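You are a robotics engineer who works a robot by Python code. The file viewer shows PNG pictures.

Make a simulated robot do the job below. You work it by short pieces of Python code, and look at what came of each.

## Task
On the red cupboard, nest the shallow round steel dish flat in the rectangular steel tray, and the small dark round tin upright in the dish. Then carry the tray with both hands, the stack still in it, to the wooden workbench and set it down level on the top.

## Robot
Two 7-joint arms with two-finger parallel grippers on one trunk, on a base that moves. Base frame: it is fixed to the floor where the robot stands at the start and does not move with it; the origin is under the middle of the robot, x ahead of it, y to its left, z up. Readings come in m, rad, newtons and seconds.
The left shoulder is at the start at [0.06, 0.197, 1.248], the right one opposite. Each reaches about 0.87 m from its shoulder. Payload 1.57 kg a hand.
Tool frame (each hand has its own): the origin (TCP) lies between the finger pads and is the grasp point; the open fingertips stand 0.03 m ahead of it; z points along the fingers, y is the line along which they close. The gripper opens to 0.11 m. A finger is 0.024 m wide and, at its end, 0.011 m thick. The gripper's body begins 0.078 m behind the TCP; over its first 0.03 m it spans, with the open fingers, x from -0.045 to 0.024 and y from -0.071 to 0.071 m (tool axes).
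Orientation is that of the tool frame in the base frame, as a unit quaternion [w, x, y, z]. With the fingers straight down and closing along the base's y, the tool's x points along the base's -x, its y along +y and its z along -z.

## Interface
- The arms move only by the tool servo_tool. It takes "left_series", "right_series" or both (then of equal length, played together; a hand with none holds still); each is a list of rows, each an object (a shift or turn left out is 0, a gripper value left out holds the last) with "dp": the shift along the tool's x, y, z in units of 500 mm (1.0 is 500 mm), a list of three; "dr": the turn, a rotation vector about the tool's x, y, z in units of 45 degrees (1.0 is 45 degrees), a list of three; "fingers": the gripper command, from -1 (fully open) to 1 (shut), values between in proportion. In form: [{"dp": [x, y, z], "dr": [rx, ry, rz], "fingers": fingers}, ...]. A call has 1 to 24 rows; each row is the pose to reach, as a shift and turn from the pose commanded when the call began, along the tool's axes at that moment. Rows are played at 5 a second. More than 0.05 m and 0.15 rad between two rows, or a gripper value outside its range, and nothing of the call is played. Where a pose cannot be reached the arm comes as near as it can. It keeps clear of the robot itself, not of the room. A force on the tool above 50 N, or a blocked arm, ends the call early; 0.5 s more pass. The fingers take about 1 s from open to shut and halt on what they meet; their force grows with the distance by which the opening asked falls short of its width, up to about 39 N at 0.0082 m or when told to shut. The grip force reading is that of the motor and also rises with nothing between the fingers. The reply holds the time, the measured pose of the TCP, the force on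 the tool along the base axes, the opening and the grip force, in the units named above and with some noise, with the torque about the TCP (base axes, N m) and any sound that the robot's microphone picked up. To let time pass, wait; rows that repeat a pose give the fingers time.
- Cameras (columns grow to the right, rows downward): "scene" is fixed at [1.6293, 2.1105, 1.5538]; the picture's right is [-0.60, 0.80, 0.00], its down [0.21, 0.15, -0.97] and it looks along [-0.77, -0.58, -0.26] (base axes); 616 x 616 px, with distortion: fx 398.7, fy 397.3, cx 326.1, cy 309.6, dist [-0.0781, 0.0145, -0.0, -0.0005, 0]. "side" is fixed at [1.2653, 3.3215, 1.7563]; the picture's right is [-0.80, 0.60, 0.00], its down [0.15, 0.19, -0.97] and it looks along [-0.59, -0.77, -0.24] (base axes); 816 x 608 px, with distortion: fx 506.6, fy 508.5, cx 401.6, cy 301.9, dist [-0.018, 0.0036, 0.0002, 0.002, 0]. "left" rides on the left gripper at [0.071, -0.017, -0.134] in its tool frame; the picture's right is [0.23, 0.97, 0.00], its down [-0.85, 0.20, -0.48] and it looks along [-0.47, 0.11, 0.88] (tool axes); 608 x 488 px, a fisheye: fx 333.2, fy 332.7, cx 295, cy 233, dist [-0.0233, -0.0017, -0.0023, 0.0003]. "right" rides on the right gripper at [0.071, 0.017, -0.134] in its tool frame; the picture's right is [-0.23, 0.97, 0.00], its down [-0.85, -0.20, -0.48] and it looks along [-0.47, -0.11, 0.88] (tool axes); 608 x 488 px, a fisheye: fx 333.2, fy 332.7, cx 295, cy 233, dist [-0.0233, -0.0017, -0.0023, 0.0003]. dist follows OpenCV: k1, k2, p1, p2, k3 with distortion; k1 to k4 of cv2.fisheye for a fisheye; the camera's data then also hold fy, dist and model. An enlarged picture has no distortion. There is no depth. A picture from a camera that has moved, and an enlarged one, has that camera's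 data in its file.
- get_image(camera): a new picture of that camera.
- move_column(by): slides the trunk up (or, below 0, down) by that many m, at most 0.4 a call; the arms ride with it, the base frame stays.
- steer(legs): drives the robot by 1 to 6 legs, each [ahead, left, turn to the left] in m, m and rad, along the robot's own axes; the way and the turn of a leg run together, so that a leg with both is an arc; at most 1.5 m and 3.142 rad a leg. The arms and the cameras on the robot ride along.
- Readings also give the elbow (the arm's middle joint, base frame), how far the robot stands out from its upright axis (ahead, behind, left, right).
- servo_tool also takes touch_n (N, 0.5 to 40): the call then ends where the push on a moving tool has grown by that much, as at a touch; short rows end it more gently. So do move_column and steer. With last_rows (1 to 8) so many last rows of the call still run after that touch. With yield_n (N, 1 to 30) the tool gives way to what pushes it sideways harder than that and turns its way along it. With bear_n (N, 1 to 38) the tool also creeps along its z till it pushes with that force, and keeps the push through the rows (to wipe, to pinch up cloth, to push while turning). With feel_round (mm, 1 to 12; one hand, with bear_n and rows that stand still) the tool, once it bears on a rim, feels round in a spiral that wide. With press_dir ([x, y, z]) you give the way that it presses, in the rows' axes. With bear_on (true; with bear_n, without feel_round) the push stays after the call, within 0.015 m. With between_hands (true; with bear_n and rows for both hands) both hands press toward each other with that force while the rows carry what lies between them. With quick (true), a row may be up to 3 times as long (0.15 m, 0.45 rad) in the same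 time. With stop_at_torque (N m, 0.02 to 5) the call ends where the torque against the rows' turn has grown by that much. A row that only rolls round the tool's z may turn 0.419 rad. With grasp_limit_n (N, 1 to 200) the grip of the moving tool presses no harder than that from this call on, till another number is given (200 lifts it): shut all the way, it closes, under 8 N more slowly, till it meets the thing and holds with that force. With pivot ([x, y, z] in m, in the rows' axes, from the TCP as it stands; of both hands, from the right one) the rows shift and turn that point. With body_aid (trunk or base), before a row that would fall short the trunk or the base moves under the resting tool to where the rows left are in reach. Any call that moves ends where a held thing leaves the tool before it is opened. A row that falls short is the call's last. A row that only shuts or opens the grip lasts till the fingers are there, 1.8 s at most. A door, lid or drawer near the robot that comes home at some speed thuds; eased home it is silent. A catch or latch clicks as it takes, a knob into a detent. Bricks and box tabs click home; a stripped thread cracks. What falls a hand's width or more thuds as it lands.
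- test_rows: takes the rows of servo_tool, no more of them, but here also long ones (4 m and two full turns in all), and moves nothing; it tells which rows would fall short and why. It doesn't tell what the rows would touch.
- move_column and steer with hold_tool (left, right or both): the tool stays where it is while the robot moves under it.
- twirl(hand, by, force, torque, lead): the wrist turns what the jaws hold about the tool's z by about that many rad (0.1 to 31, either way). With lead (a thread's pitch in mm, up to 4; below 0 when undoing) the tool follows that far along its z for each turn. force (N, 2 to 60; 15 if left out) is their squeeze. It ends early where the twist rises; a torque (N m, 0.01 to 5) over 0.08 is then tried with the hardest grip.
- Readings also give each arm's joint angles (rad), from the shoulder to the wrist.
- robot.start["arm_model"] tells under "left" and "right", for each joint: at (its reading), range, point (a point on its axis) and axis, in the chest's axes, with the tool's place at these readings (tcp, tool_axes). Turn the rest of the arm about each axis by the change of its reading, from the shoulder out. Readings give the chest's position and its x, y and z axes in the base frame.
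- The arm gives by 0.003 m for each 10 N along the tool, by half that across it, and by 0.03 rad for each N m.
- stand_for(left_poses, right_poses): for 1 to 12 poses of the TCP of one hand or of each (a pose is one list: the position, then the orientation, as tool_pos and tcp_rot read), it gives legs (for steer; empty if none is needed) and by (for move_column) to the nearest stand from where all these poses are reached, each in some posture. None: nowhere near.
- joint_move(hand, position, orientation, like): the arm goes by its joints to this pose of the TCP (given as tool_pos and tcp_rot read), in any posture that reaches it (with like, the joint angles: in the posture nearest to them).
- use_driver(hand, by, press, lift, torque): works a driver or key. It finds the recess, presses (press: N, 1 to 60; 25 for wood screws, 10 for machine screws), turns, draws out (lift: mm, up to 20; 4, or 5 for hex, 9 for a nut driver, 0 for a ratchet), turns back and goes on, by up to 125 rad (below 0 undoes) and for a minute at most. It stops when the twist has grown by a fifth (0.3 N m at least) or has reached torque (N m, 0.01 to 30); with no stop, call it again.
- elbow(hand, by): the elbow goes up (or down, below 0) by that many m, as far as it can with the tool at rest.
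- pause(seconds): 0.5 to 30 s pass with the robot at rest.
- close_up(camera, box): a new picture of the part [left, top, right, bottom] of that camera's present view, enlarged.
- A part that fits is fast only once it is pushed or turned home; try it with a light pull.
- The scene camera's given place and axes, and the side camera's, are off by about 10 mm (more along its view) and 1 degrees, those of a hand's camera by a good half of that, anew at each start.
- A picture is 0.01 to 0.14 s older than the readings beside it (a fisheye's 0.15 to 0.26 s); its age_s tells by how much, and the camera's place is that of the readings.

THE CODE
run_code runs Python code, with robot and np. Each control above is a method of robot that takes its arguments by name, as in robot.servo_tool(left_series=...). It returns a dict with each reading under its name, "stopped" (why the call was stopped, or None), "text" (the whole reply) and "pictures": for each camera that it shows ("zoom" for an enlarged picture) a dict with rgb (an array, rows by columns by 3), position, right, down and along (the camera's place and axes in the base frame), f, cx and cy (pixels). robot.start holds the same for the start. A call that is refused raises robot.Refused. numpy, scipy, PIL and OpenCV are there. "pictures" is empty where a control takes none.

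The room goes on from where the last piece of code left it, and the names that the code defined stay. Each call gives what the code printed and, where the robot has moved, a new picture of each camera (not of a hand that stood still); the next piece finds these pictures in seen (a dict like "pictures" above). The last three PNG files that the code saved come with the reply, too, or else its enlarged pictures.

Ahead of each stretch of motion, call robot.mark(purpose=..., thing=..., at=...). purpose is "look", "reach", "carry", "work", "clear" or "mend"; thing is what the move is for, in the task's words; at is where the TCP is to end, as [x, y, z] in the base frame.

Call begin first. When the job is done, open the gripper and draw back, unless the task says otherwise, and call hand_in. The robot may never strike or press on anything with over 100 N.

Request:
begin()

```text
The code runs in /workdir/runs/start0.
clock: 0.0
left_tool_pos: [0.3648, 0.3596, 1.2109]
left_tcp_rot: [-0.001, 0.0, 1.0, 0.0]
left_contact_force: [-0.1, 0.1, 0.7]
left_torque: [0.02, 0.0, 0.01]
left_grip_width: 0.11
left_gripper_force: 0.1
left_joint angles: [0.435, 0.038, -0.059, 1.976, 0.003, 1.126, -0.494]
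left_elbow: [0.1036, 0.2166, 1.5558]
right_tool_pos: [0.4479, -0.0416, 1.251]
right_tcp_rot: [-0.001, 0.0, 1.0, 0.0]
right_contact_force: [0.5, -0.2, -0.2]
right_torque: [0.0, 0.0, 0.04]
right_grip_width: 0.1102
right_gripper_force: 0.1
right_joint angles: [-0.387, 0.237, -0.01, 1.599, 0.002, 1.304, 0.377]
right_elbow: [0.1602, -0.1579, 1.5412]
trunk travel left (down, up): [-0.743, 0.247]
robot x, y, heading: [0.001, -0.0021, -0.0]
stands out: [0.496, 0.33, 0.431, 0.305]
chest position: [0.0026, 0.0017, 1.2475]
chest axes: [[1.0, 0.0, -0.0016], [0.0, 1.0, -0.001], [0.0016, 0.001, 1.0]]
at 0 s; pictures: scene, right, left, side
```

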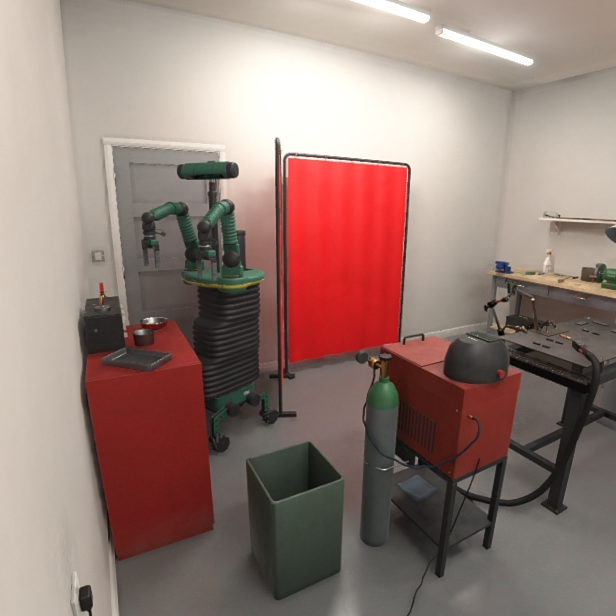

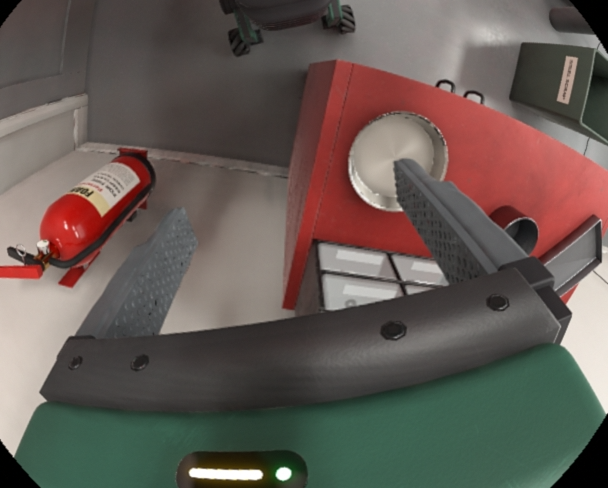

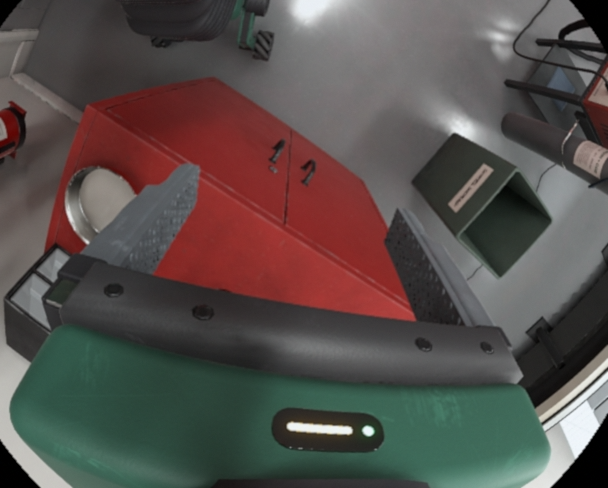

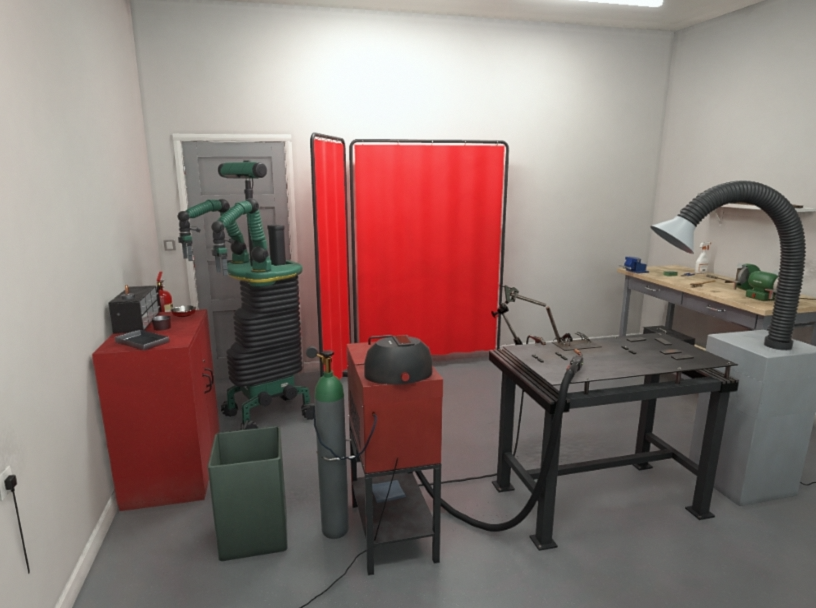

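```python
print(robot.start.keys())
print({k:v for k,v in robot.start.items() if k not in('pictures','text')})
for c,p in robot.start['pictures'].items():
    print(c,{k:v for k,v in p.items() if k!='rgb'})
r1=robot.close_up(camera='scene',box=[80,280,190,390])
r2=robot.close_up(camera='side',box=[95,265,215,365])
r3=robot.close_up(camera='side',box=[600,220,816,382])
for r in (r1,r2,r3):
    print({k:v for k,v in r['pictures']['zoom'].items() if k!='rgb'}, r['pictures']['zoom']['rgb'].shape)
```

```text
dict_keys(['stopped', 'text', 'clock', 'left_tool_pos', 'left_tcp_rot', 'left_contact_force', 'left_torque', 'left_grip_width', 'left_gripper_force', 'left_joint angles', 'left_elbow', 'right_tool_pos', 'right_tcp_rot', 'right_contact_force', 'right_torque', 'right_grip_width', 'right_gripper_force', 'right_joint angles', 'right_elbow', 'trunk travel left (down, up)', 'robot x, y, heading', 'stands out', 'chest position', 'chest axes', 'pictures', 'arm_model'])
{'stopped': None, 'clock': 0.0, 'left_tool_pos': [0.3648, 0.3596, 1.2109], 'left_tcp_rot': [-0.001, 0.0, 1.0, 0.0], 'left_contact_force': [-0.1, 0.1, 0.7], 'left_torque': [0.02, 0.0, 0.01], 'left_grip_width': 0.11, 'left_gripper_force': 0.1, 'left_joint angles': [0.435, 0.038, -0.059, 1.976, 0.003, 1.126, -0.494], 'left_elbow': [0.1036, 0.2166, 1.5558], 'right_tool_pos': [0.4479, -0.0416, 1.251], 'right_tcp_rot': [-0.001, 0.0, 1.0, 0.0], 'right_contact_force': [0.5, -0.2, -0.2], 'right_torque': [0.0, 0.0, 0.04], 'right_grip_width': 0.1102, 'right_gripper_force': 0.1, 'right_joint angles': [-0.387, 0.237, -0.01, 1.599, 0.002, 1.304, 0.377], 'right_elbow': [0.1602, -0.1579, 1.5412], 'trunk travel left (down, up)': [-0.743, 0.247], 'robot x, y, heading': [0.001, -0.0021, -0.0], 'stands out': [0.496, 0.33, 0.431, 0.305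], 'chest position': [0.0026, 0.0017, 1.2475], 'chest axes': [[1.0, 0.0, -0.0016], [0.0, 1.0, -0.001], [0.0016, 0.001, 1.0]], 'arm_model': {'left': {'at': [0.43406, 0.03927, -0.05864, 1.97554, 0.00279, 1.12644, -0.49375], 'range': [[-2.25147, 2.25147], [-0.31416, 2.70526], [-2.56563, 2.56563], [0.03491, 2.56563], [-2.86234, 2.86234], [-2.00713, 2.00713], [-3.00197, 3.00197]], 'point': [[0.0581, 0.1961, -0.0988], [0.0579, 0.196, 0.0012], [0.0611, 0.1974, 0.0944], [0.0997, 0.2176, 0.3103], [0.1919, 0.2671, 0.3001], [0.3594, 0.3572, 0.2101], [0.3596, 0.3573, 0.1401]], 'axis': [[-0.0016, -0.001, 1.0], [-0.4205, 0.9073, 0.0002], [-0.0339, -0.0155, -0.9993], [-0.4729, 0.8811, 0.0024], [-0.796, -0.4283, 0.4277], [-0.4739, 0.8806, -0.0002], [-0.0022, -0.001, 1.0]], 'slides': [False, False, False, False, False, False, False], 'tcp': [0.3599, 0.3575, -0.0329], 'tool_axes': [[-1.0, 0.0, -0.0022], [0.0, 1.0, 0.001], [0.0022, 0.001, -1.0]]}, 'right': {'at': [-0.38799, 0.23789, -0.00995, 1.59872, 0.00244, 1.30428, 0.37682], 'range': [[-2.25147, 2.25147], [-0.31416, 2.70526], [-2.56563, 2.56563], [0.03491, 2.56563], [-2.86234, 2.86234], [-2.00713, 2.00713], [-3.00197, 3.00197]], 'point': [[0.0581, -0.1983, -0.0991], [0.0579, -0.1984, 0.0009], [0.0781, -0.1902, 0.0915], [0.1573, -0.1583, 0.2946], [0.2547, -0.1195, 0.303], [0.4435, -0.0446, 0.2481], [0.4436, -0.0445, 0.1781]], 'axis': [[0.0016, 0.001, -1.0], [-0.3783, 0.9257, 0.0003], [0.2166, 0.0882, 0.9723], [-0.3693, 0.9293, -0.0021], [0.8973, 0.356, -0.2608], [-0.3687, 0.9296, 0.0003], [0.0023, 0.0013, -1.0]], 'slides': [False, False, False, False, False, False, False], 'tcp': [0.444, -0.0443, 0.0051], 'tool_axes': [[-1.0, -0.0007, -0.0023], [-0.0007, 1.0, 0.0013], [0.0023, 0.0013, -1.0]]}}}
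scene {'position': array([1.6293, 2.1105, 1.5538]), 'right': array([-0.5985,  0.8011,  0.    ]), 'down': array([ 0.2063,  0.1541, -0.9663]), 'along': array([-0.7741, -0.5783, -0.2575]), 'f': 398.7, 'cx': 326.1, 'cy': 309.6, 'fy': 397.3, 'dist': array([-0.0781,  0.0145, -0.    , -0.0005,  0.    ]), 'model': 'radial', 'age_s': 0.097}
right {'position': array([ 0.3775, -0.0259,  1.3831]), 'right': array([2.265e-01, 9.740e-01, 4.000e-04]), 'down': array([ 0.8553, -0.1992,  0.4782]), 'along': array([ 0.4658, -0.108 , -0.8783]), 'f': 333.2, 'cx': 295.0, 'cy': 233.0, 'fy': 332.7, 'dist': array([-0.0233, -0.0017, -0.0023,  0.0003]), 'model': 'fisheye', 'age_s': 0.253}
left {'position': array([0.2932, 0.3437, 1.3448]), 'right': array([-2.277e-01,  9.737e-01, -4.000e-04]), 'down': array([0.8558, 0.2003, 0.4769]), 'along': array([ 0.4645,  0.1082, -0.879 ]), 'f': 333.2, 'cx': 295.0, 'cy': 233.0, 'fy': 332.7, 'dist': array([-0.0233, -0.0017, -0.0023,  0.0003]), 'model': 'fisheye', 'age_s': 0.168}
side {'position': array([1.2653, 3.3215, 1.7563]), 'right': array([-0.797 ,  0.6039,  0.    ]), 'down': array([ 0.1455,  0.192 , -0.9705]), 'along': array([-0.5862, -0.7735, -0.2409]), 'f': 506.6, 'cx': 401.6, 'cy': 301.9, 'fy': 508.5, 'dist': array([-0.018 ,  0.0036,  0.0002,  0.002 ,  0.    ]), 'model': 'radial', 'age_s': 0.08}
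{'position': array([1.6293, 2.1105, 1.5538]), 'right': array([-0.5985,  0.8011,  0.    ]), 'down': array([ 0.2063,  0.1541, -0.9663]), 'along': array([-0.7741, -0.5783, -0.2575]), 'f': 2103.1, 'cx': 1340.2, 'cy': 168.9, 'age_s': 0.097} (616, 616, 3)
{'position': array([1.2653, 3.3215, 1.7563]), 'right': array([-0.797 ,  0.6039,  0.    ]), 'down': array([ 0.1455,  0.192 , -0.9705]), 'along': array([-0.5862, -0.7735, -0.2409]), 'f': 3050.8, 'cx': 1905.1, 'cy': 223.7, 'age_s': 0.08} (606, 816, 3)
{'position': array([1.2653, 3.3215, 1.7563]), 'right': array([-0.797 ,  0.6039,  0.    ]), 'down': array([ 0.1455,  0.192 , -0.9705]), 'along': array([-0.5862, -0.7735, -0.2409]), 'f': 1886.3, 'cx': -737.8, 'cy': 306.4, 'age_s': 0.08} (606, 816, 3)
at 0 s; pictures: 002_zoom.png, 003_zoom.png, 004_zoom.png
```

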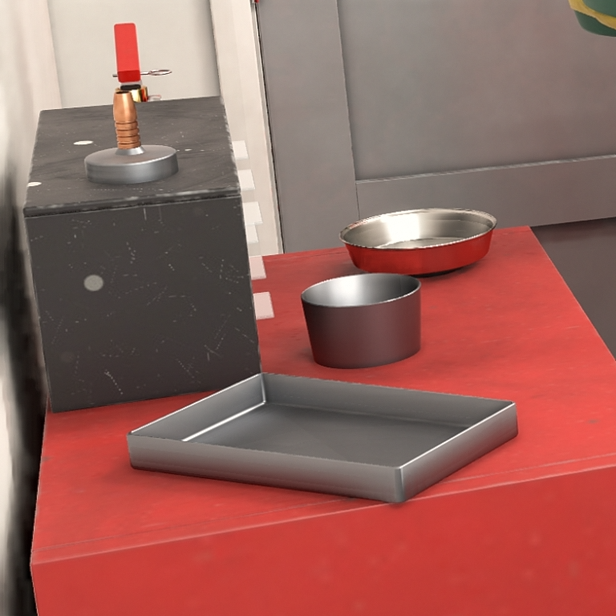

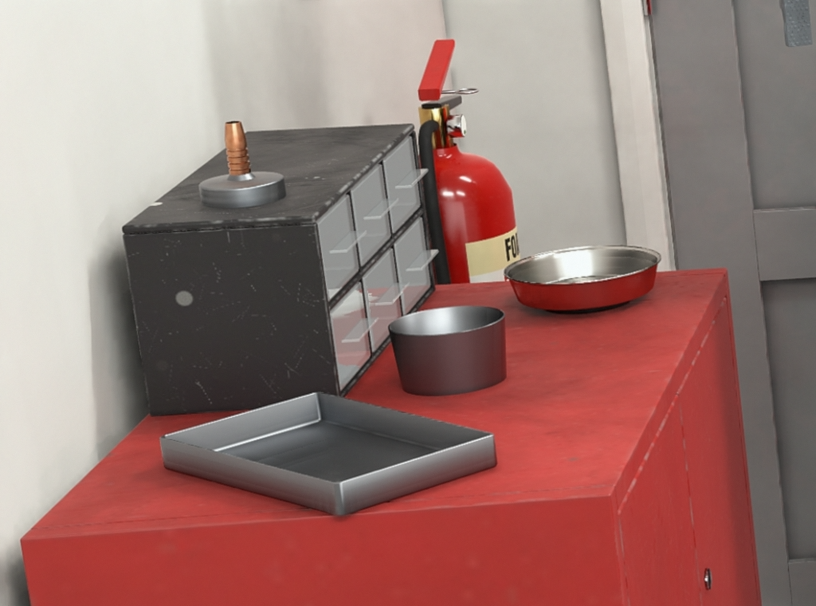

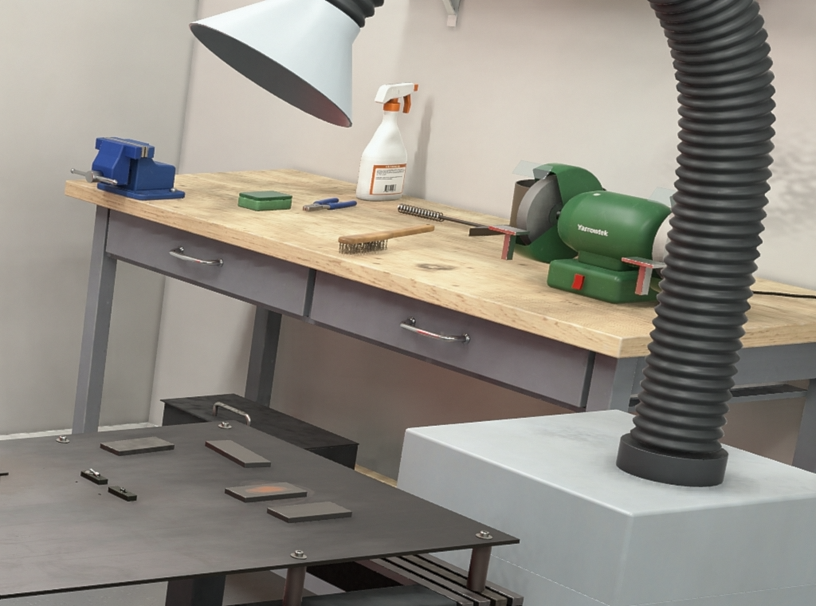

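```python
import cv2
from PIL import Image
from scipy.spatial.transform import Rotation as Rot
from scipy.optimize import least_squares
S=robot.start['pictures']
Z={'sc_cup':r1['pictures']['zoom'],'sd_cup':r2['pictures']['zoom'],'sd_bench':r3['pictures']['zoom']}
def Kof(p): return np.array([[p['f'],0,p['cx']],[0,p.get('fy',p['f']),p['cy']],[0,0,1.]])
def Rof(p):
    M=np.stack([p['right'],p['down'],p['along']],1)
    u,_,vt=np.linalg.svd(M); return u@vt
def norm(p,uv):
    uv=np.array(uv,float).reshape(-1,1,2)
    m=p.get('model')
    if m=='fisheye': n=cv2.fisheye.undistortPoints(uv,Kof(p),np.array(p['dist'],float))
    elif m=='radial': n=cv2.undistortPointsIter(uv,Kof(p),np.array(p['dist'],float),None,None,(3,50,1e-9))
    else: n=cv2.undistortPoints(uv,Kof(p),None)
    n=n.reshape(-1,2); return np.c_[n,np.ones(len(n))]
def ray(p,uv):
    d=norm(p,uv)@Rof(p).T
    return d/np.linalg.norm(d,axis=1,keepdims=True)
def proj(p,X):
    X=np.array(X,float).reshape(-1,3)
    c=(X-p['position'])@Rof(p)
    m=p.get('model')
    if m=='fisheye':
        r=np.hypot(c[:,0],c[:,1]); th=np.arctan2(r,c[:,2]); k=p['dist']
        td=th*(1+k[0]*th**2+k[1]*th**4+k[2]*th**6+k[3]*th**8)
        n=c[:,:2]/np.maximum(r,1e-12)[:,None]*td[:,None]
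    elif m=='radial':
        return cv2.projectPoints(c,np.zeros(3),np.zeros(3),Kof(p),np.array(p['dist'],float))[0].reshape(-1,2)
    else: n=c[:,:2]/c[:,2:]
    return n*[p['f'],p.get('fy',p['f'])]+[p['cx'],p['cy']]
def onz(p,uv,z):
    d=ray(p,uv); t=(z-p['position'][2])/d[:,2]
    return p['position']+d*t[:,None]
def tri(obs):
    A=np.zeros((3,3));b=np.zeros(3)
    for p,uv in obs:
        d=ray(p,uv)[0];M=np.eye(3)-np.outer(d,d);A+=M;b+=M@p['position']
    X=np.linalg.solve(A,b)
    return X,[float(np.linalg.norm(np.cross(X-p['position'],ray(p,uv)[0]))) for p,uv in obs]
np.set_printoptions(precision=4,suppress=True,linewidth=160)
def zoom(name,cam,box):
    p=robot.close_up(camera=cam,box=box)['pictures']['zoom']; Z[name]=p
    print(name,p['rgb'].shape,{k:v for k,v in p.items() if k!='rgb'}); return p
zoom('r_dish','right',[300,50,500,250]);zoom('r_tin','right',[450,160,608,318]);zoom('sc_bench','scene',[476,230,616,370]);
```

```text
r_dish (608, 608, 3) {'position': array([ 0.3775, -0.0259,  1.3831]), 'right': array([0.2265, 0.974 , 0.0004]), 'down': array([ 0.8553, -0.1992,  0.4782]), 'along': array([ 0.4658, -0.108 , -0.8783]), 'f': 744.0, 'cx': -11.5, 'cy': 558.6, 'age_s': 0.253}
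r_tin (608, 608, 3) {'position': array([ 0.3775, -0.0259,  1.3831]), 'right': array([0.2265, 0.974 , 0.0004]), 'down': array([ 0.8553, -0.1992,  0.4782]), 'along': array([ 0.4658, -0.108 , -0.8783]), 'f': 608.3, 'cx': -307.3, 'cy': 284.9, 'age_s': 0.253}
sc_bench (616, 616, 3) {'position': array([1.6293, 2.1105, 1.5538]), 'right': array([-0.5985,  0.8011,  0.    ]), 'down': array([ 0.2063,  0.1541, -0.9663]), 'along': array([-0.7741, -0.5783, -0.2575]), 'f': 1619.4, 'cx': -616.1, 'cy': 349.0, 'age_s': 0.097}
at 0 s; pictures: 005_zoom.png, 006_zoom.png, 007_zoom.png
```

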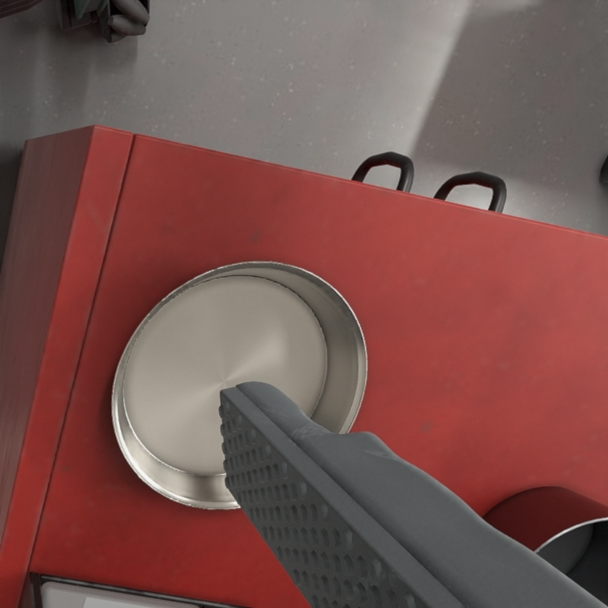

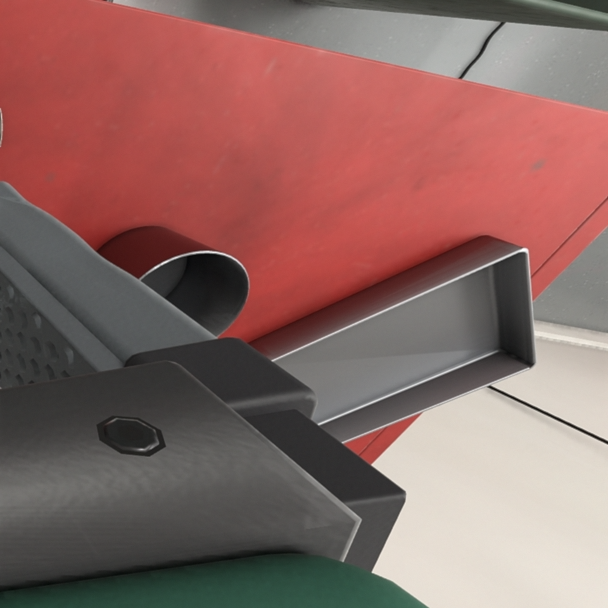

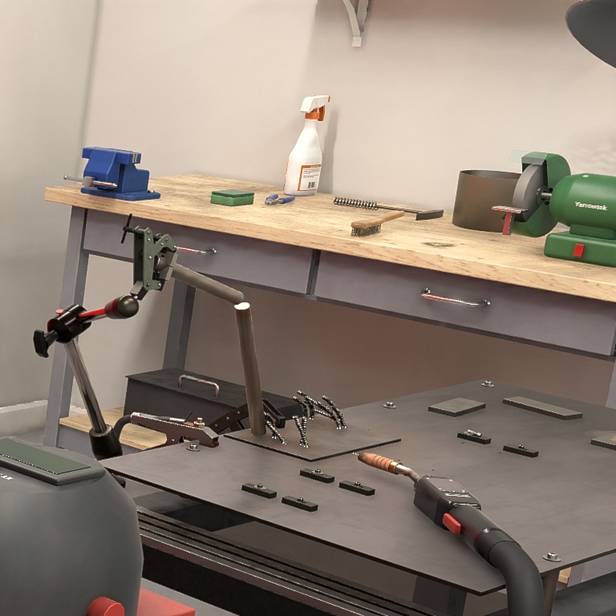

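```python
print('cup corner',tri([(Z['sc_cup'],(528,226)),(Z['sd_cup'],(727,269)),(Z['r_dish'],(95,125))]))
print('tray near-left',tri([(Z['sc_cup'],(402,468)),(Z['sd_cup'],(340,483)),(Z['r_tin'],(528,249))]))
print('tray far-left',tri([(Z['sc_cup'],(128,433)),(Z['sd_cup'],(161,436)),(Z['r_tin'],(535,367))]))
print('tray near-right',tri([(Z['sc_cup'],(516,403)),(Z['sd_cup'],(495,433))]))
print('tray far-right',tri([(Z['sc_cup'],(262,373)),(Z['sd_cup'],(318,392))]))
print('dish',tri([(Z['sc_cup'],(418,229)),(Z['sd_cup'],(583,265)),(Z['r_dish'],(240,385))]))
print('tin',tri([(Z['sc_cup'],(361,290)),(Z['sd_cup'],(447,321))]))
zoom('sc_hands','scene',[130,195,235,300]);zoom('sd_hands','side',[150,190,286,292]);zoom('l_cup','left',[40,40,300,300]);
```

```text
cup corner (array([0.3699, 0.0377, 0.905 ]), [0.016059646717987194, 0.018078921794166748, 0.007898546990587356])
tray near-left (array([0.8186, 0.6178, 0.9121]), [0.0280586083030768, 0.03627078786006179, 0.057872375235430325])
tray far-left (array([0.9523, 0.6004, 0.9713]), [0.07570314855478472, 0.029439102469083274, 0.09877610260643488])
tray near-right (array([0.7198, 0.5739, 0.9284]), [0.015220951081344173, 0.01522095108134425])
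tray far-right (array([0.8163, 0.3445, 0.9298]), [0.012674631354256711, 0.012674631354256791])
dish (array([0.5246, 0.0926, 0.9476]), [0.015367527741044428, 0.015423825780232051, 0.0036291845508799945])
tin (array([0.6909, 0.2846, 0.9609]), [0.013502942189619713, 0.013502942189619643])
sc_hands (616, 616, 3) {'position': array([1.6293, 2.1105, 1.5538]), 'right': array([-0.5985,  0.8011,  0.    ]), 'down': array([ 0.2063,  0.1541, -0.9663]), 'along': array([-0.7741, -0.5783, -0.2575]), 'f': 2242.9, 'cx': 1130.6, 'cy': 666.8, 'age_s': 0.097}
sd_hands (606, 816, 3) {'position': array([1.2653, 3.3215, 1.7563]), 'right': array([-0.797 ,  0.6039,  0.    ]), 'down': array([ 0.1455,  0.192 , -0.9705]), 'along': array([-0.5862, -0.7735, -0.2409]), 'f': 2994.4, 'cx': 1500.3, 'cy': 663.9, 'age_s': 0.08}
l_cup (608, 608, 3) {'position': array([0.2932, 0.3437, 1.3448]), 'right': array([-0.2277,  0.9737, -0.0004]), 'down': array([0.8558, 0.2003, 0.4769]), 'along': array([ 0.4645,  0.1082, -0.879 ]), 'f': 498.1, 'cx': 599.3, 'cy': 465.2, 'age_s': 0.168}
at 0 s; pictures: 008_zoom.png, 009_zoom.png, 010_zoom.png
```

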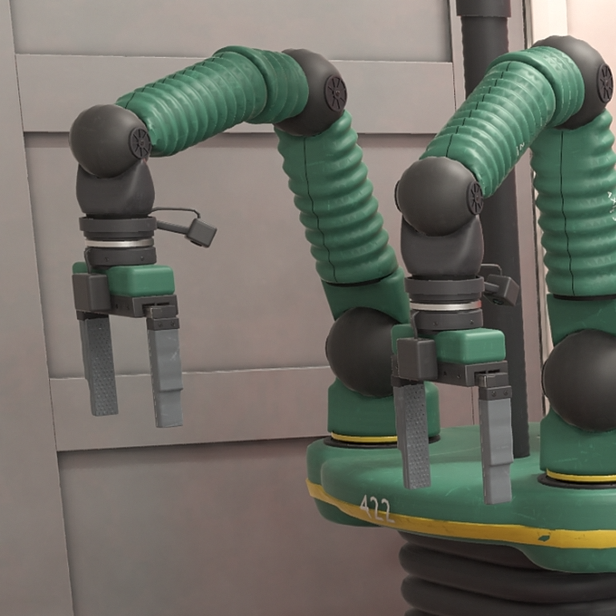

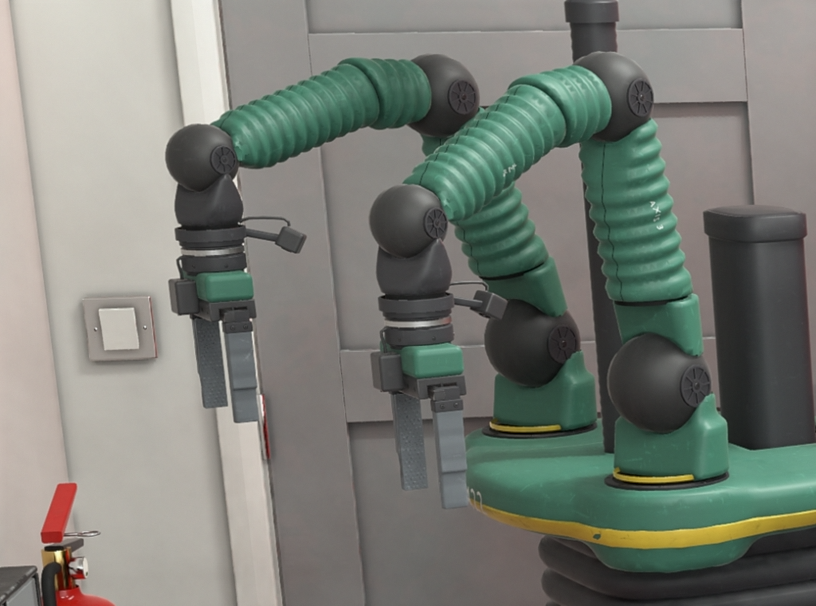

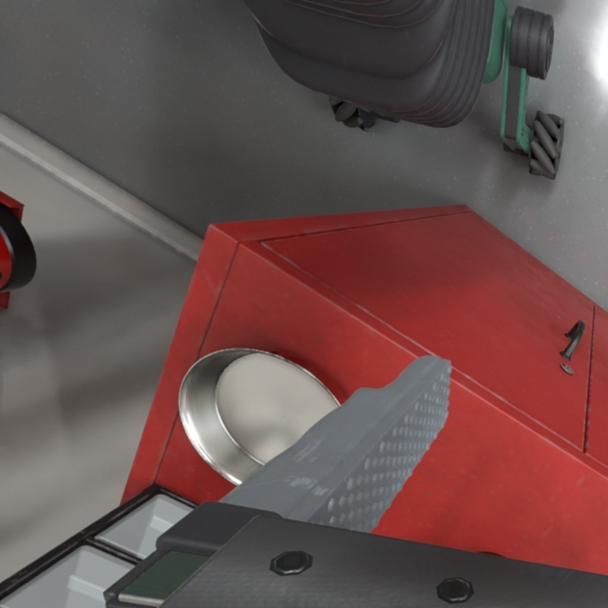

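```python
zoom('sc_base','scene',[185,330,325,470]);zoom('sd_base','side',[200,330,376,462]);zoom('sd_mid','side',[400,270,760,540]);
```

```text
sc_base (616, 616, 3) {'position': array([1.6293, 2.1105, 1.5538]), 'right': array([-0.5985,  0.8011,  0.    ]), 'down': array([ 0.2063,  0.1541, -0.9663]), 'along': array([-0.7741, -0.5783, -0.2575]), 'f': 1705.4, 'cx': 618.7, 'cy': -87.8, 'age_s': 0.097}
sd_base (606, 816, 3) {'position': array([1.2653, 3.3215, 1.7563]), 'right': array([-0.797 ,  0.6039,  0.    ]), 'down': array([ 0.1455,  0.192 , -0.9705]), 'along': array([-0.5862, -0.7735, -0.2409]), 'f': 2317.5, 'cx': 931.0, 'cy': -128.4, 'age_s': 0.08}
sd_mid (606, 816, 3) {'position': array([1.2653, 3.3215, 1.7563]), 'right': array([-0.797 ,  0.6039,  0.    ]), 'down': array([ 0.1455,  0.192 , -0.9705]), 'along': array([-0.5862, -0.7735, -0.2409]), 'f': 1131.6, 'cx': 7.1, 'cy': 71.4, 'age_s': 0.08}
at 0 s; pictures: 011_zoom.png, 012_zoom.png, 013_zoom.png
```

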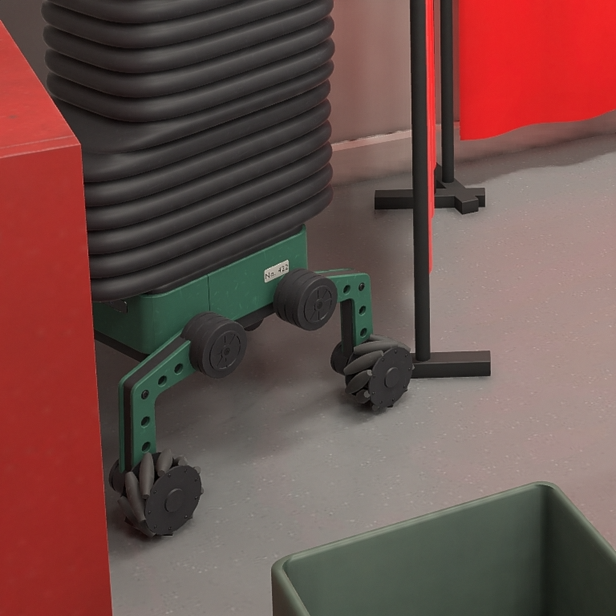

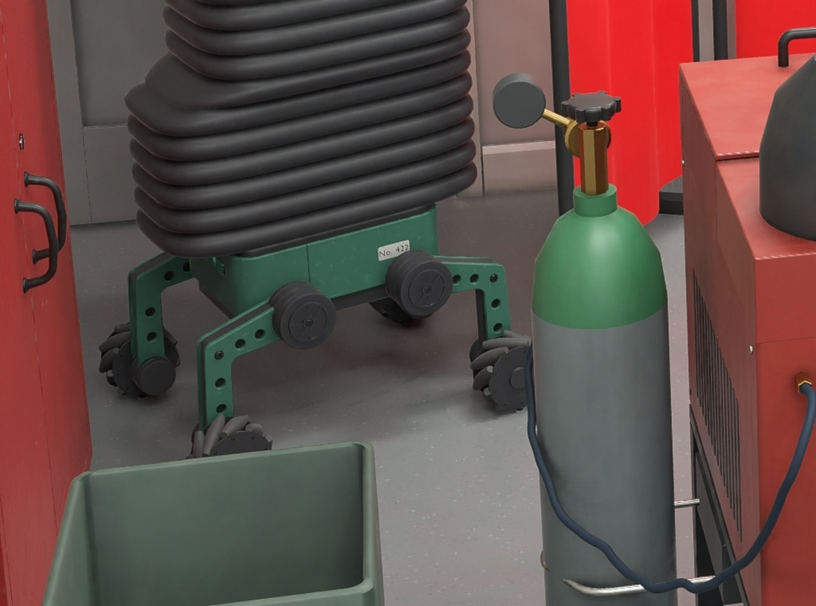

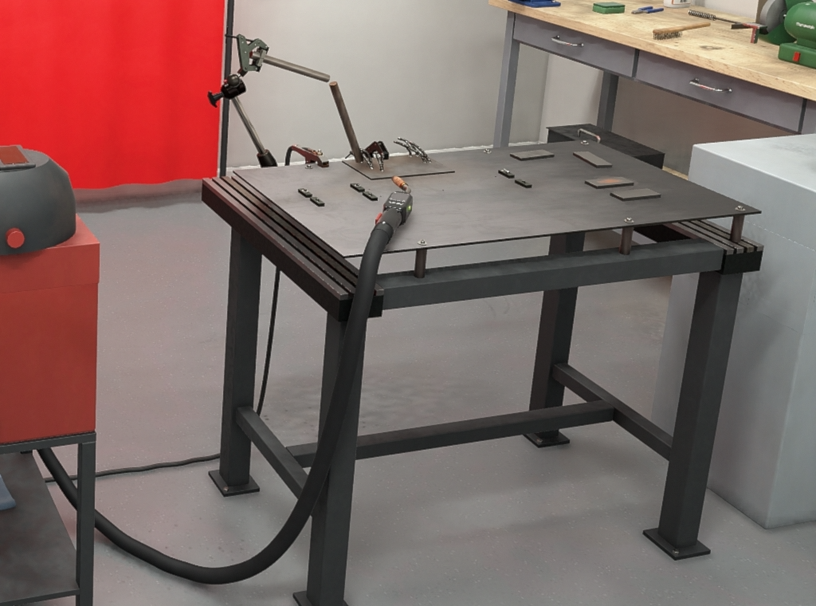

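```python
zoom('sc_mid','scene',[340,300,616,576]);zoom('sc_cupall','scene',[60,290,360,590]);zoom('sd_cupall','side',[80,290,460,575]);
```

```text
sc_mid (616, 616, 3) {'position': array([1.6293, 2.1105, 1.5538]), 'right': array([-0.5985,  0.8011,  0.    ]), 'down': array([ 0.2063,  0.1541, -0.9663]), 'along': array([-0.7741, -0.5783, -0.2575]), 'f': 823.3, 'cx': -28.8, 'cy': 21.2, 'age_s': 0.097}
sc_cupall (616, 616, 3) {'position': array([1.6293, 2.1105, 1.5538]), 'right': array([-0.5985,  0.8011,  0.    ]), 'down': array([ 0.2063,  0.1541, -0.9663]), 'along': array([-0.7741, -0.5783, -0.2575]), 'f': 763.0, 'cx': 546.8, 'cy': 38.8, 'age_s': 0.097}
sd_cupall (606, 816, 3) {'position': array([1.2653, 3.3215, 1.7563]), 'right': array([-0.797 ,  0.6039,  0.    ]), 'down': array([ 0.1455,  0.192 , -0.9705]), 'along': array([-0.5862, -0.7735, -0.2409]), 'f': 1066.3, 'cx': 690.3, 'cy': 25.2, 'age_s': 0.08}
at 0 s; pictures: 014_zoom.png, 015_zoom.png, 016_zoom.png
```

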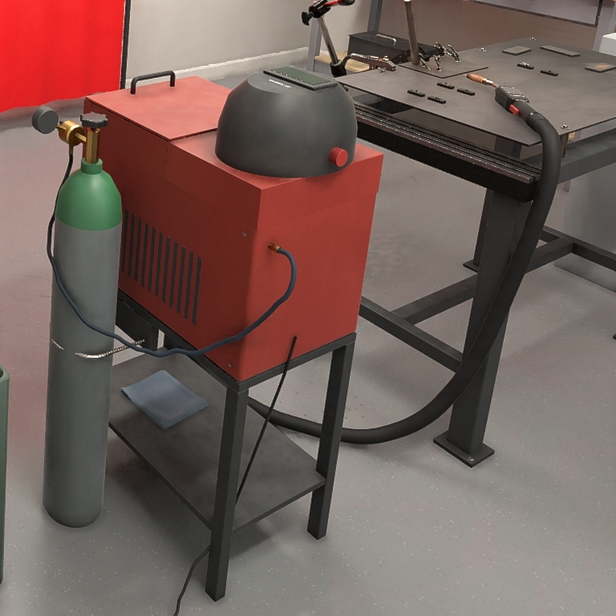

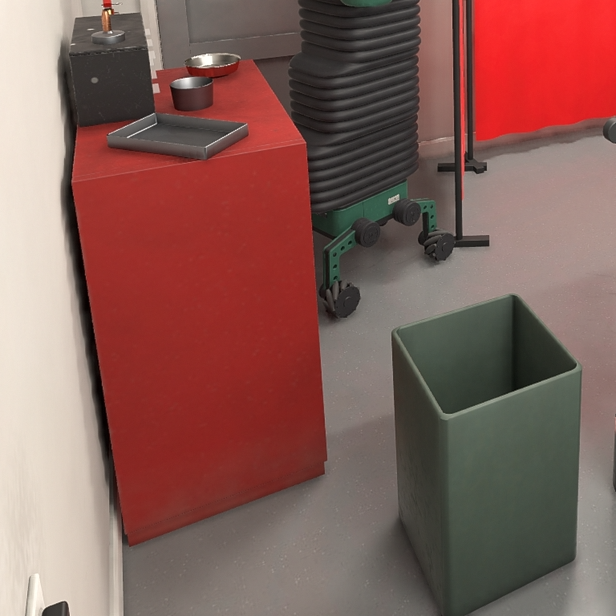

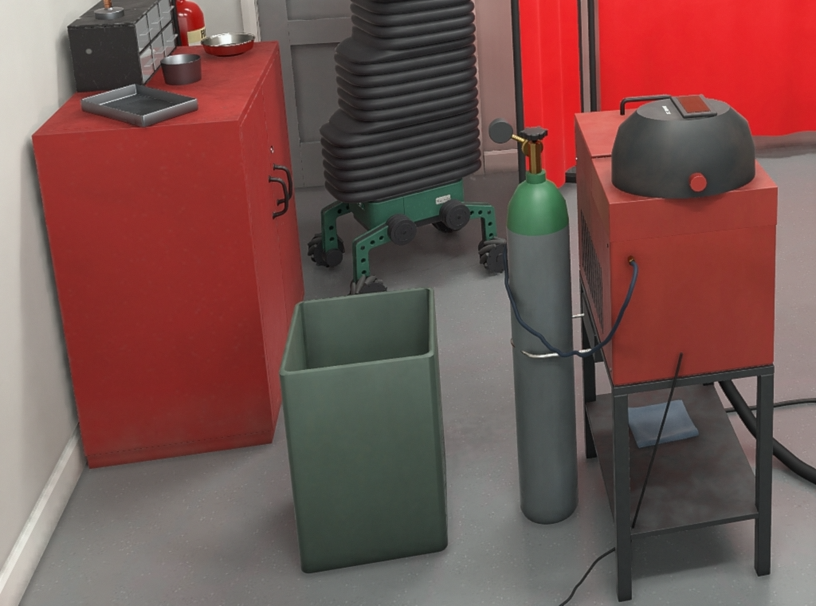

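```python
CAM={}
for k in Z: CAM[k]={'sc':'scene','sd':'side','r':'right','l':'left'}[k.split('_')[0]]
for c in S: Z[c+'0']=S[c]; CAM[c+'0']=c
def zoom(name,cam,box):
    p=robot.close_up(camera=cam,box=box)['pictures']['zoom']; Z[name]=p; CAM[name]=cam; return p
COR={c:np.zeros(6) for c in S}
def cp(name,cor=None):
    p=dict(Z[name]); c=(cor or COR)[CAM[name]]
    R=Rof(p); R2=R@Rot.from_rotvec(c[:3]).as_matrix()
    p['position']=np.array(p['position'])+R@c[3:]
    p['right'],p['down'],p['along']=R2.T
    return p
known=[((0.4479,-0.1021,1.221),[('sc_hands',(104,414)),('sd_hands',(215,406))]),
((0.4479,0.0189,1.221),[('sc_hands',(168,426)),('sd_hands',(245,421))]),
((0.3648,0.2991,1.1809),[('sc_hands',(416,486)),('sd_hands',(414,488))]),
((0.3648,0.4201,1.1809),[('sc_hands',(497,501)),('sd_hands',(454,506))]),
((0.4474,-0.0416,1.494),[('sc_hands',(108,141)),('sd_hands',(199,157))]),
((0.3643,0.3596,1.4539),[('sc_hands',(438,196)),('sd_hands',(406,220))]),
((0.1602,-0.1579,1.5412),[('sc_hands',(303,92)),('sd_hands',(441,95))]),
((0.1036,0.2166,1.5558),[('sc_hands',(570,82)),('sd_hands',(610,96))])]
unk={'cupNR':[('sc_cup',(528,226)),('sd_cup',(727,269)),('r_dish',(95,125)),('l_cup',(211,224))],
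'cupNL':[('sc_base',(80,144)),('sd_cup',(613,497))],
'cupFL':[('sc_cup',(32,563)),('sd_cup',(22,542))],
'0cupFL':[('sc_cupall',(129,545)),('sd_cupall',(88,467))],
'0cupNL':[('sc_cupall',(324,474)),('sd_cupall',(272,442))],
'trayA':[('sc_cup',(516,403)),('sd_cup',(495,433)),('r_tin',(528,249))],
'trayB':[('sc_cup',(402,468)),('sd_cup',(340,483)),('r_tin',(535,367))],
'trayC':[('sc_cup',(128,433)),('sd_cup',(161,436))],
'trayD':[('sc_cup',(262,373)),('sd_cup',(318,392))],
'bin1':[('sc_cupall',(392,331)),('sd_cupall',(297,303))],
'bin2':[('sc_cupall',(517,294)),('sd_cupall',(432,289))],
'bin3':[('sc_cupall',(582,368)),('sd_cupall',(436,355))],
'bin4':[('sc_cupall',(445,420)),('sd_cupall',(280,374))],
'weld1':[('sc_mid',(260,189)),('sd_cupall',(612,199))],
'weld2':[('sc_mid',(383,154)),('sd_cupall',(777,187))],
'weld3':[('sc_mid',(85,97)),('sd_cupall',(575,114))],
'0wf1':[('sc_mid',(215,597)),('sd_cupall',(625,598))],
'0wf2':[('sc_mid',(317,535)),('sd_cupall',(763,572))],
'bolt1':[('sc_bench',(552,557)),('sd_mid',(422,243))],
'bolt2':[('sc_bench',(487,383)),('sd_bench',(224,425))],
'bolt3':[('sc_bench',(390,404)),('sd_bench',(63,439))],
'benchL':[('sc_bench',(45,188)),('sd_bench',(65,181))],
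'switch':[('sc_bench',(579,250)),('sd_bench',(578,282))],
'ceil':[('scene0',(514,89)),('side0',(676,31))],
'door':[('scene0',(103,139)),('side0',(172,134))],
'plate':[('sc_base',(276,271)),('sd_base',(394,250))],
'hub1':[('sc_base',(227,351)),('sd_base',(308,322))],
'hub2':[('sc_base',(319,302)),('sd_base',(427,289))],
'nozzle':[('sc_cup',(122,91)),('sd_cup',(233,122))],
}
unk['bin1'].append(('left0',(457,236)));unk['bin2'].append(('left0',(518,169)));unk['bin3'].append(('left0',(552,220)));unk['bin4'].append(('left0',(499,278)))
def bundle():
    names=list(unk); cams=list(COR)
    X0=np.array([tri([(cp(n),uv) for n,uv in unk[k]])[0] for k in names])
    def res(x,show=False):
        cor={c:x[6*i:6*i+6] for i,c in enumerate(cams)}
        P={n:cp(n,cor) for n in {n for o in list(unk.values())+[o for _,o in known] for n,_ in o}}
        X=x[24:].reshape(-1,3); r=[]
        for c in cams:
            s=1 if c in('scene','side') else .6
            r+=list(cor[c][:3]/(0.012*s))+list(cor[c][3:]/(np.array([.008,.008,.015])*s))
        for Xk,o in known:
            for n,uv in o:
                e=proj(P[n],Xk)[0]-uv; r+=list(e/2.5)
                if show: print('known',n,e.round(1))
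        for k,Xk in zip(names,X):
            es=[]
            for n,uv in unk[k]:
                e=proj(P[n],Xk)[0]-uv; r+=list(e/1.5); es.append(e.round(1))
            if k[0]=='0': r.append(Xk[2]/0.005)
            if show: print(k,Xk,es)
        return np.array(r)
    x0=np.r_[np.concatenate([COR[c] for c in cams]),X0.ravel()]
    s=least_squares(res,x0,loss='soft_l1',x_scale='jac')
    res(s.x,True)
    for i,c in enumerate(cams): COR[c]=s.x[6*i:6*i+6]; print(c,COR[c])
    return dict(zip(names,s.x[24:].reshape(-1,3)))
PT=bundle()
```

```text
known sc_hands [ 0.7 -0.8]
known sd_hands [ 0.1 -0. ]
known sc_hands [ 1.2 -1. ]
known sd_hands [ 0.8 -0.2]
known sc_hands [-0.   1.5]
known sd_hands [-0.8  1.1]
known sc_hands [-0.7  1.8]
known sd_hands [-1.   1.9]
known sc_hands [ 2.7 -1.6]
known sd_hands [ 4.3 -0.9]
known sc_hands [ 0.3 -0.3]
known sd_hands [2.2 0.7]
known sc_hands [-1.3 -0.7]
known sd_hands [-2.8 -0.4]
known sc_hands [-7.  -0.4]
known sd_hands [-1.9 -0.1]
cupNR [0.3819 0.035  0.899 ] [array([0.4, 0.3]), array([-0.4, -0.3]), array([0. , 0.1]), array([ 0. , -0.3])]
cupNL [0.6759 0.7148 0.8944] [array([-0.,  1.]), array([ 0.1, -0.8])]
cupFL [1.0878 0.539  0.8948] [array([-0. ,  1.4]), array([ 0.2, -1.9])]
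0cupFL [1.0812 0.5323 0.0016] [array([-0.6,  0.1]), array([0.9, 0.3])]
0cupNL [0.6811 0.7074 0.0002] [array([ 0.1, -0.8]), array([-0.2,  0.8])]
trayA [0.7371 0.5892 0.9285] [array([ 0.9, -1.2]), array([-0.1,  1.2]), array([-0.3,  0.8])]
trayB [0.8692 0.6463 0.9274] [array([-1.2, -0.2]), array([0.1, 0.2]), array([ 0.4, -1.2])]
trayC [0.9678 0.421  0.9285] [array([-0., -0.]), array([-0.,  0.])]
trayD [0.835  0.3639 0.9285] [array([-0. , -0.2]), array([-0. ,  0.2])]
bin1 [0.6438 0.9461 0.4976] [array([ 0.4, -0.3]), array([0.5, 0.3]), array([-1.3,  1.1])]
bin2 [0.3626 1.0731 0.4991] [array([0. , 0.4]), array([-0.1, -0.4]), array([ 0.1, -0.1])]
bin3 [0.4771 1.3457 0.4943] [array([ 0.7, -0.3]), array([-1.7,  0.2]), array([ 0.3, -1.3])]
bin4 [0.7652 1.2283 0.4976] [array([-0.8, -0.3]), array([1.1, 0.7]), array([0.2, 1.1])]
weld1 [0.2471 1.7087 0.9175] [array([ 0., -2.]), array([-0.2,  2.6])]
weld2 [-0.0527  1.8472  0.918 ] [array([-0. ,  0.1]), array([ 0. , -0.1])]
weld3 [0.049  1.2417 0.9249] [array([-0. , -0.1]), array([-0. ,  0.1])]
0wf1 [ 0.2353  1.7076 -0.0012] [array([ 0.4, -0.7]), array([-0.6,  0.4])]
0wf2 [-0.0495  1.8302  0.0002] [array([ 0. , -0.3]), array([-0.1,  0.4])]
bolt1 [-0.6769  2.1226  0.8535] [array([-0. ,  0.4]), array([ 0.1, -0.7])]
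bolt2 [-1.5795  1.9948  0.8567] [array([0. , 0.3]), array([ 0. , -0.3])]
bolt3 [-1.3177  1.8836  0.8569] [array([0. , 0.3]), array([ 0. , -0.3])]
benchL [-3.0437  0.8581  0.906 ] [array([-0. , -0.4]), array([0. , 0.4])]
switch [-2.7058  2.0727  0.9341] [array([0., 0.]), array([-0., -0.])]
ceil [-3.7415  0.7918  3.0052] [array([0.2, 1. ]), array([-0.2, -0.7])]
door [ 0.2414 -0.9789  2.0409] [array([-0.2, -0.7]), array([0.3, 0.7])]
plate [-0.0835  0.1184  0.2823] [array([ 0. , -0.3]), array([-0. ,  0.3])]
hub1 [0.0976 0.2099 0.2459] [array([ 0. , -0.2]), array([-0. ,  0.2])]
hub2 [-0.0977  0.2036  0.2458] [array([-0. ,  1.3]), array([ 0.1, -1.2])]
nozzle [0.8507 0.2012 1.1516] [array([0. , 0.5]), array([-0. , -0.6])]
scene [ 0.0111 -0.0074 -0.0186  0.0011  0.0009  0.0061]
right [-0.0006  0.0023 -0.0069  0.0017  0.0006  0.0082]
left [-0.0023 -0.0054  0.004  -0.002  -0.0009 -0.0061]
side [-0.0056 -0.0041  0.     -0.0033  0.006   0.0001]
at 0 s; pictures: none, as the robot has not moved
```

```python
TH=np.radians(-23.4)
U=np.array([np.cos(TH),np.sin(TH),0]);V=np.array([-np.sin(TH),np.cos(TH),0])
def room(X): X=np.array(X,float); return np.stack([X@U,X@V,X[...,2]],-1)
def base(u,v,z=0): return u*U+v*V+np.array([0,0,z])
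for k,X in PT.items(): print(k,room(X))
def fl(n,uv,z=0): return room(onz(cp(n),uv,z))
print('screen near post',fl('sc_base',[(423,360)],.03),'foot',fl('sc_base',[(490,376),(412,378)]))
print('screen far post',fl('sc_base',[(447,182)],.03),fl('sc_base',[(375,209),(485,207),(470,213)]))
print('screen top', room(tri([(cp('scene0'),(409,166)),(cp('side0'),(507,143))])[0]),room(tri([(cp('scene0'),(286,155)),(cp('side0'),(351,141))])[0]),room(tri([(cp('scene0'),(278,139)),(cp('side0'),(312,134))])[0]))
print('cyl top',room(tri([(cp('sc_mid'),(94,119)),(cp('sd_base'),(591,104))])[0]),'gauge',room(tri([(cp('sc_mid'),(45,120)),(cp('sd_base'),(518,102))])[0]))
print('table feet',fl('sd_mid',[(234,484),(546,438),(677,545),(320,603)]))
print('table corners',fl('sd_mid',[(203,180),(340,303),(763,247)],.8),fl('sd_mid',[(234,171),(345,257),(761,211)],.85))
print('clamp arm',room(tri([(cp('sc_bench'),(42,343)),(cp('sd_mid'),(212,98))])[0]),room(tri([(cp('sc_bench'),(150,260)),(cp('sd_mid'),(250,55))])[0]))
print('fume box',fl('sd_mid',[(767,528),(653,420)]))
print('bench top',fl('sd_bench',[(65,181),(620,339),(297,170),(816,315)],.9))
print('wheels',fl('sc_base',[(165,535),(385,410)]),fl('sd_base',[(140,397),(505,410)]))
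print('cable',fl('sd_mid',[(50,479),(150,467),(218,456)]))
print('back wall',fl('sd_mid',[(100,200),(200,190)]),fl('sc_base',[(350,165)]))
```

```text
cupNR [0.3366 0.1837 0.899 ]
cupNL [0.3364 0.9245 0.8944]
cupFL [0.7842 0.9267 0.8948]
0cupFL [0.7808 0.9179 0.0016]
0cupNL [0.3442 0.9197 0.0002]
trayA [0.4424 0.8335 0.9285]
trayB [0.5411 0.9383 0.9274]
trayC [0.721  0.7707 0.9285]
trayD [0.6218 0.6656 0.9285]
bin1 [0.2151 1.124  0.4976]
bin2 [-0.0934  1.1288  0.4991]
bin3 [-0.0966  1.4246  0.4943]
bin4 [0.2145 1.4312 0.4976]
weld1 [-0.4518  1.6663  0.9175]
weld2 [-0.7819  1.6743  0.918 ]
weld3 [-0.4481  1.159   0.9249]
0wf1 [-0.4622  1.6606 -0.0012]
0wf2 [-0.7723  1.66    0.0002]
bolt1 [-1.4643  1.6792  0.8535]
bolt2 [-2.2418  1.2034  0.8567]
bolt3 [-1.9574  1.2053  0.8569]
benchL [-3.1342 -0.4213  0.906 ]
switch [-3.3064  0.8276  0.9341]
ceil [-3.7482 -0.7592  3.0052]
door [ 0.6103 -0.8025  2.0409]
plate [-0.1236  0.0755  0.2823]
hub1 [0.0062 0.2314 0.2459]
hub2 [-0.1705  0.1481  0.2458]
nozzle [0.7008 0.5225 1.1516]
screen near post [[-0.3975  0.0343  0.03  ]] foot [[-0.5015  0.0914  0.    ]
 [-0.3762  0.034   0.    ]]
screen far post [[-0.7513 -0.6702  0.03  ]] [[-0.5809 -0.6704  0.    ]
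 [-0.7981 -0.5711  0.    ]
 [-0.756  -0.5574  0.    ]]
screen top [-2.103  -0.6686  1.9952] [-0.7473 -0.63    1.9918] [-0.396   0.0471  1.9942]
cyl top [-0.3353  1.3377  0.9525] gauge [-0.2672  1.2632  0.9353]
table feet [[-1.3215  1.1929  0.    ]
 [-2.2471  1.1994  0.    ]
 [-2.2399  1.6634  0.    ]
 [-1.3208  1.6427  0.    ]]
table corners [[-1.2437  1.0907  0.8   ]
 [-1.2233  1.79    0.8   ]
 [-2.2274  1.7599  0.8   ]] [[-1.2838  1.1785  0.85  ]
 [-1.2802  1.7013  0.85  ]
 [-2.2839  1.6917  0.85  ]]
clamp arm [-1.2578  1.0908  1.0084] [-1.2888  1.2205  1.1467]
fume box [[-2.5017  1.6618  0.    ]
 [-2.6039  1.1921  0.    ]]
bench top [[-3.1587 -0.4543  0.9   ]
 [-3.1371  1.0694  0.9   ]
 [-3.8294 -0.4477  0.9   ]
 [-3.626   1.0207  0.9   ]]
wheels [[ 0.1291  0.2909  0.    ]
 [-0.2944  0.1119  0.    ]] [[ 0.2919 -0.0872  0.    ]
 [-0.2809  0.0979  0.    ]]
cable [[-0.8663  1.0604  0.    ]
 [-1.1375  1.0713 -0.    ]
 [-1.3328  1.0666  0.    ]]
back wall [[-1.6251 -0.8476 -0.    ]
 [-2.0956 -0.8614  0.    ]] [[-0.619  -0.9262  0.    ]]
at 0 s; pictures: none, as the robot has not moved
```

```python
def circ(c,r,z,n=120):
    a=np.linspace(0,2*np.pi,n); return np.c_[c[0]+r*np.cos(a),c[1]+r*np.sin(a),np.full(n,z)]
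def fitcirc(obs,x0,zfix=None):
    P={n:cp(n) for n in obs}
    def res(x):
        r=[]
        for n,pts in obs.items():
            q=proj(P[n],circ(x[:2],x[2],x[3],721))
            for uv in pts:
                d=np.linalg.norm(q[:-1]-uv,axis=1);i=d.argmin();t=q[i+1]-q[i-1 if i else -2];t/=np.linalg.norm(t)
                e=uv-q[i]; r.append(t[0]*e[1]-t[1]*e[0])
        if zfix is not None: r.append((x[3]-zfix)/0.0005)
        return np.array(r)
    s=least_squares(res,x0,x_scale=0.01,diff_step=1e-4); return s.x,s.fun.round(1)
def overlay(name,curves,box=None,sc=3):
    p=cp(name); im=p['rgb']
    if box is None:
        q=np.vstack([proj(p,c) for c in curves]); lo=np.maximum(q.min(0)-25,0); hi=np.minimum(q.max(0)+25,im.shape[1::-1]); box=[*lo.astype(int),*hi.astype(int)]
    im=cv2.resize(im[box[1]:box[3],box[0]:box[2]],None,fx=sc,fy=sc,interpolation=cv2.INTER_CUBIC).copy()
    for c in curves:
        q=(proj(p,c)-box[:2]+.5)*sc-.5
        for x,y in q:
            if abs(x)<5000 and abs(y)<5000: cv2.circle(im,(int(round(x)),int(round(y))),1,(0,255,0),-1)
    return im
def save(fn,*ims):
    h=max(i.shape[0] for i in ims); Image.fromarray(np.hstack([np.pad(i,((0,h-i.shape[0]),(0,4),(0,0))) for i in ims])).save(fn)
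dish,e=fitcirc({'r_dish':[(260,261),(112,400),(368,370),(215,509),(150,314),(335,288),(140,476),(350,431),(200,274)],
 'l_cup':[(178,402),(240,348),(300,367),(338,402),(200,455),(235,484),(195,364)],
 'sc_cup':[(340,236),(497,220),(420,208),(420,249)],'sd_cup':[(504,272),(662,257),(585,245),(585,283)]},[.53,.09,.07,.93]);print(dish,e,room([*dish[:2],0]))
tin,e=fitcirc({'r_tin':[(249,290),(205,251),(143,277),(221,335),(170,258),(238,264)],'sc_cup':[(301,297),(421,282),(361,273),(361,306)],'sd_cup':[(388,326),(506,314),(447,306),(447,335)]},[.69,.28,.047,.955]);print(tin,e,room([*tin[:2],0]))
dfl,e=fitcirc({'r_dish':[(327,360),(290,287),(245,276),(124,385),(200,475),(150,452),(312,415)],'l_cup':[(215,395),(228,365),(255,353),(235,442),(262,463)]},[.53,.09,.06,.9]);print(dfl,e)
for nm,o in {'cab top front-left':[('sc_cup',(241,190)),('sd_cup',(316,220))],'cab top back-left':[('sc_cup',(24,210)),('sd_cup',(122,229))],'cab top front-right':[('sc_cup',(222,96)),('sd_cup',(413,124))],'cab bottom back-left':[('sc_cup',(52,411)),('sd_cup',(150,415))],'handle':[('sc_cup',(272,317)),('sd_cup',(358,342))]}.items():
    X,e=tri([(cp(n),uv) for n,uv in o]);print(nm,room(X),np.round(e,4))
cs=[circ(dish[:2],dish[2],dish[3],60),circ(dish[:2],dfl[2],.897,60)];ct=[circ(tin[:2],tin[2],tin[3],50),circ(tin[:2],tin[2]-.003,.897,50)]
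save('a.png',overlay('sc_cup',cs),overlay('sd_cup',cs));save('b.png',overlay('sc_cup',ct),overlay('sd_cup',ct),overlay('r_tin',ct,sc=2));save('c.png',overlay('r_dish',cs,sc=2),overlay('l_cup',cs,sc=2))
```

```text
[0.5379 0.0913 0.0746 0.9425] [ 0.   0.4 -0.  -0.9 -1.1  0.3 -1.  -0.3  0.9  1.4 -0.6 -1.3 -0.6  1.5  1.  -0.7 -0.2  0.3  0.7  3.  -0.3  0.6  1.   2.3] [0.4574 0.2974 0.    ]
[0.7097 0.2988 0.05   0.9593] [ 0.4  0.5 -1.4 -0.1  1.  -1.5 -0.5  0.2  1.   1.   0.2  0.4  1.   1.2] [0.5326 0.5561 0.    ]
[0.5372 0.0911 0.0628 0.9147] [-0.9  1.7 -0.5  0.5  0.2 -0.2 -0.3  0.1 -0.6 -1.   0.4  0.2]
cab top front-left [0.6206 0.6047 1.0738] [0.0004 0.0004]
cab top back-left [0.7789 0.6072 1.0757] [0.0004 0.0004]
cab top front-right [0.6212 0.2115 1.0787] [0. 0.]
cab bottom back-left [0.7797 0.6044 0.9001] [0.0002 0.0002]
handle [0.6074 0.572  0.9481] [0.0003 0.0003]
at 0 s; pictures: a.png, b.png, c.png
```

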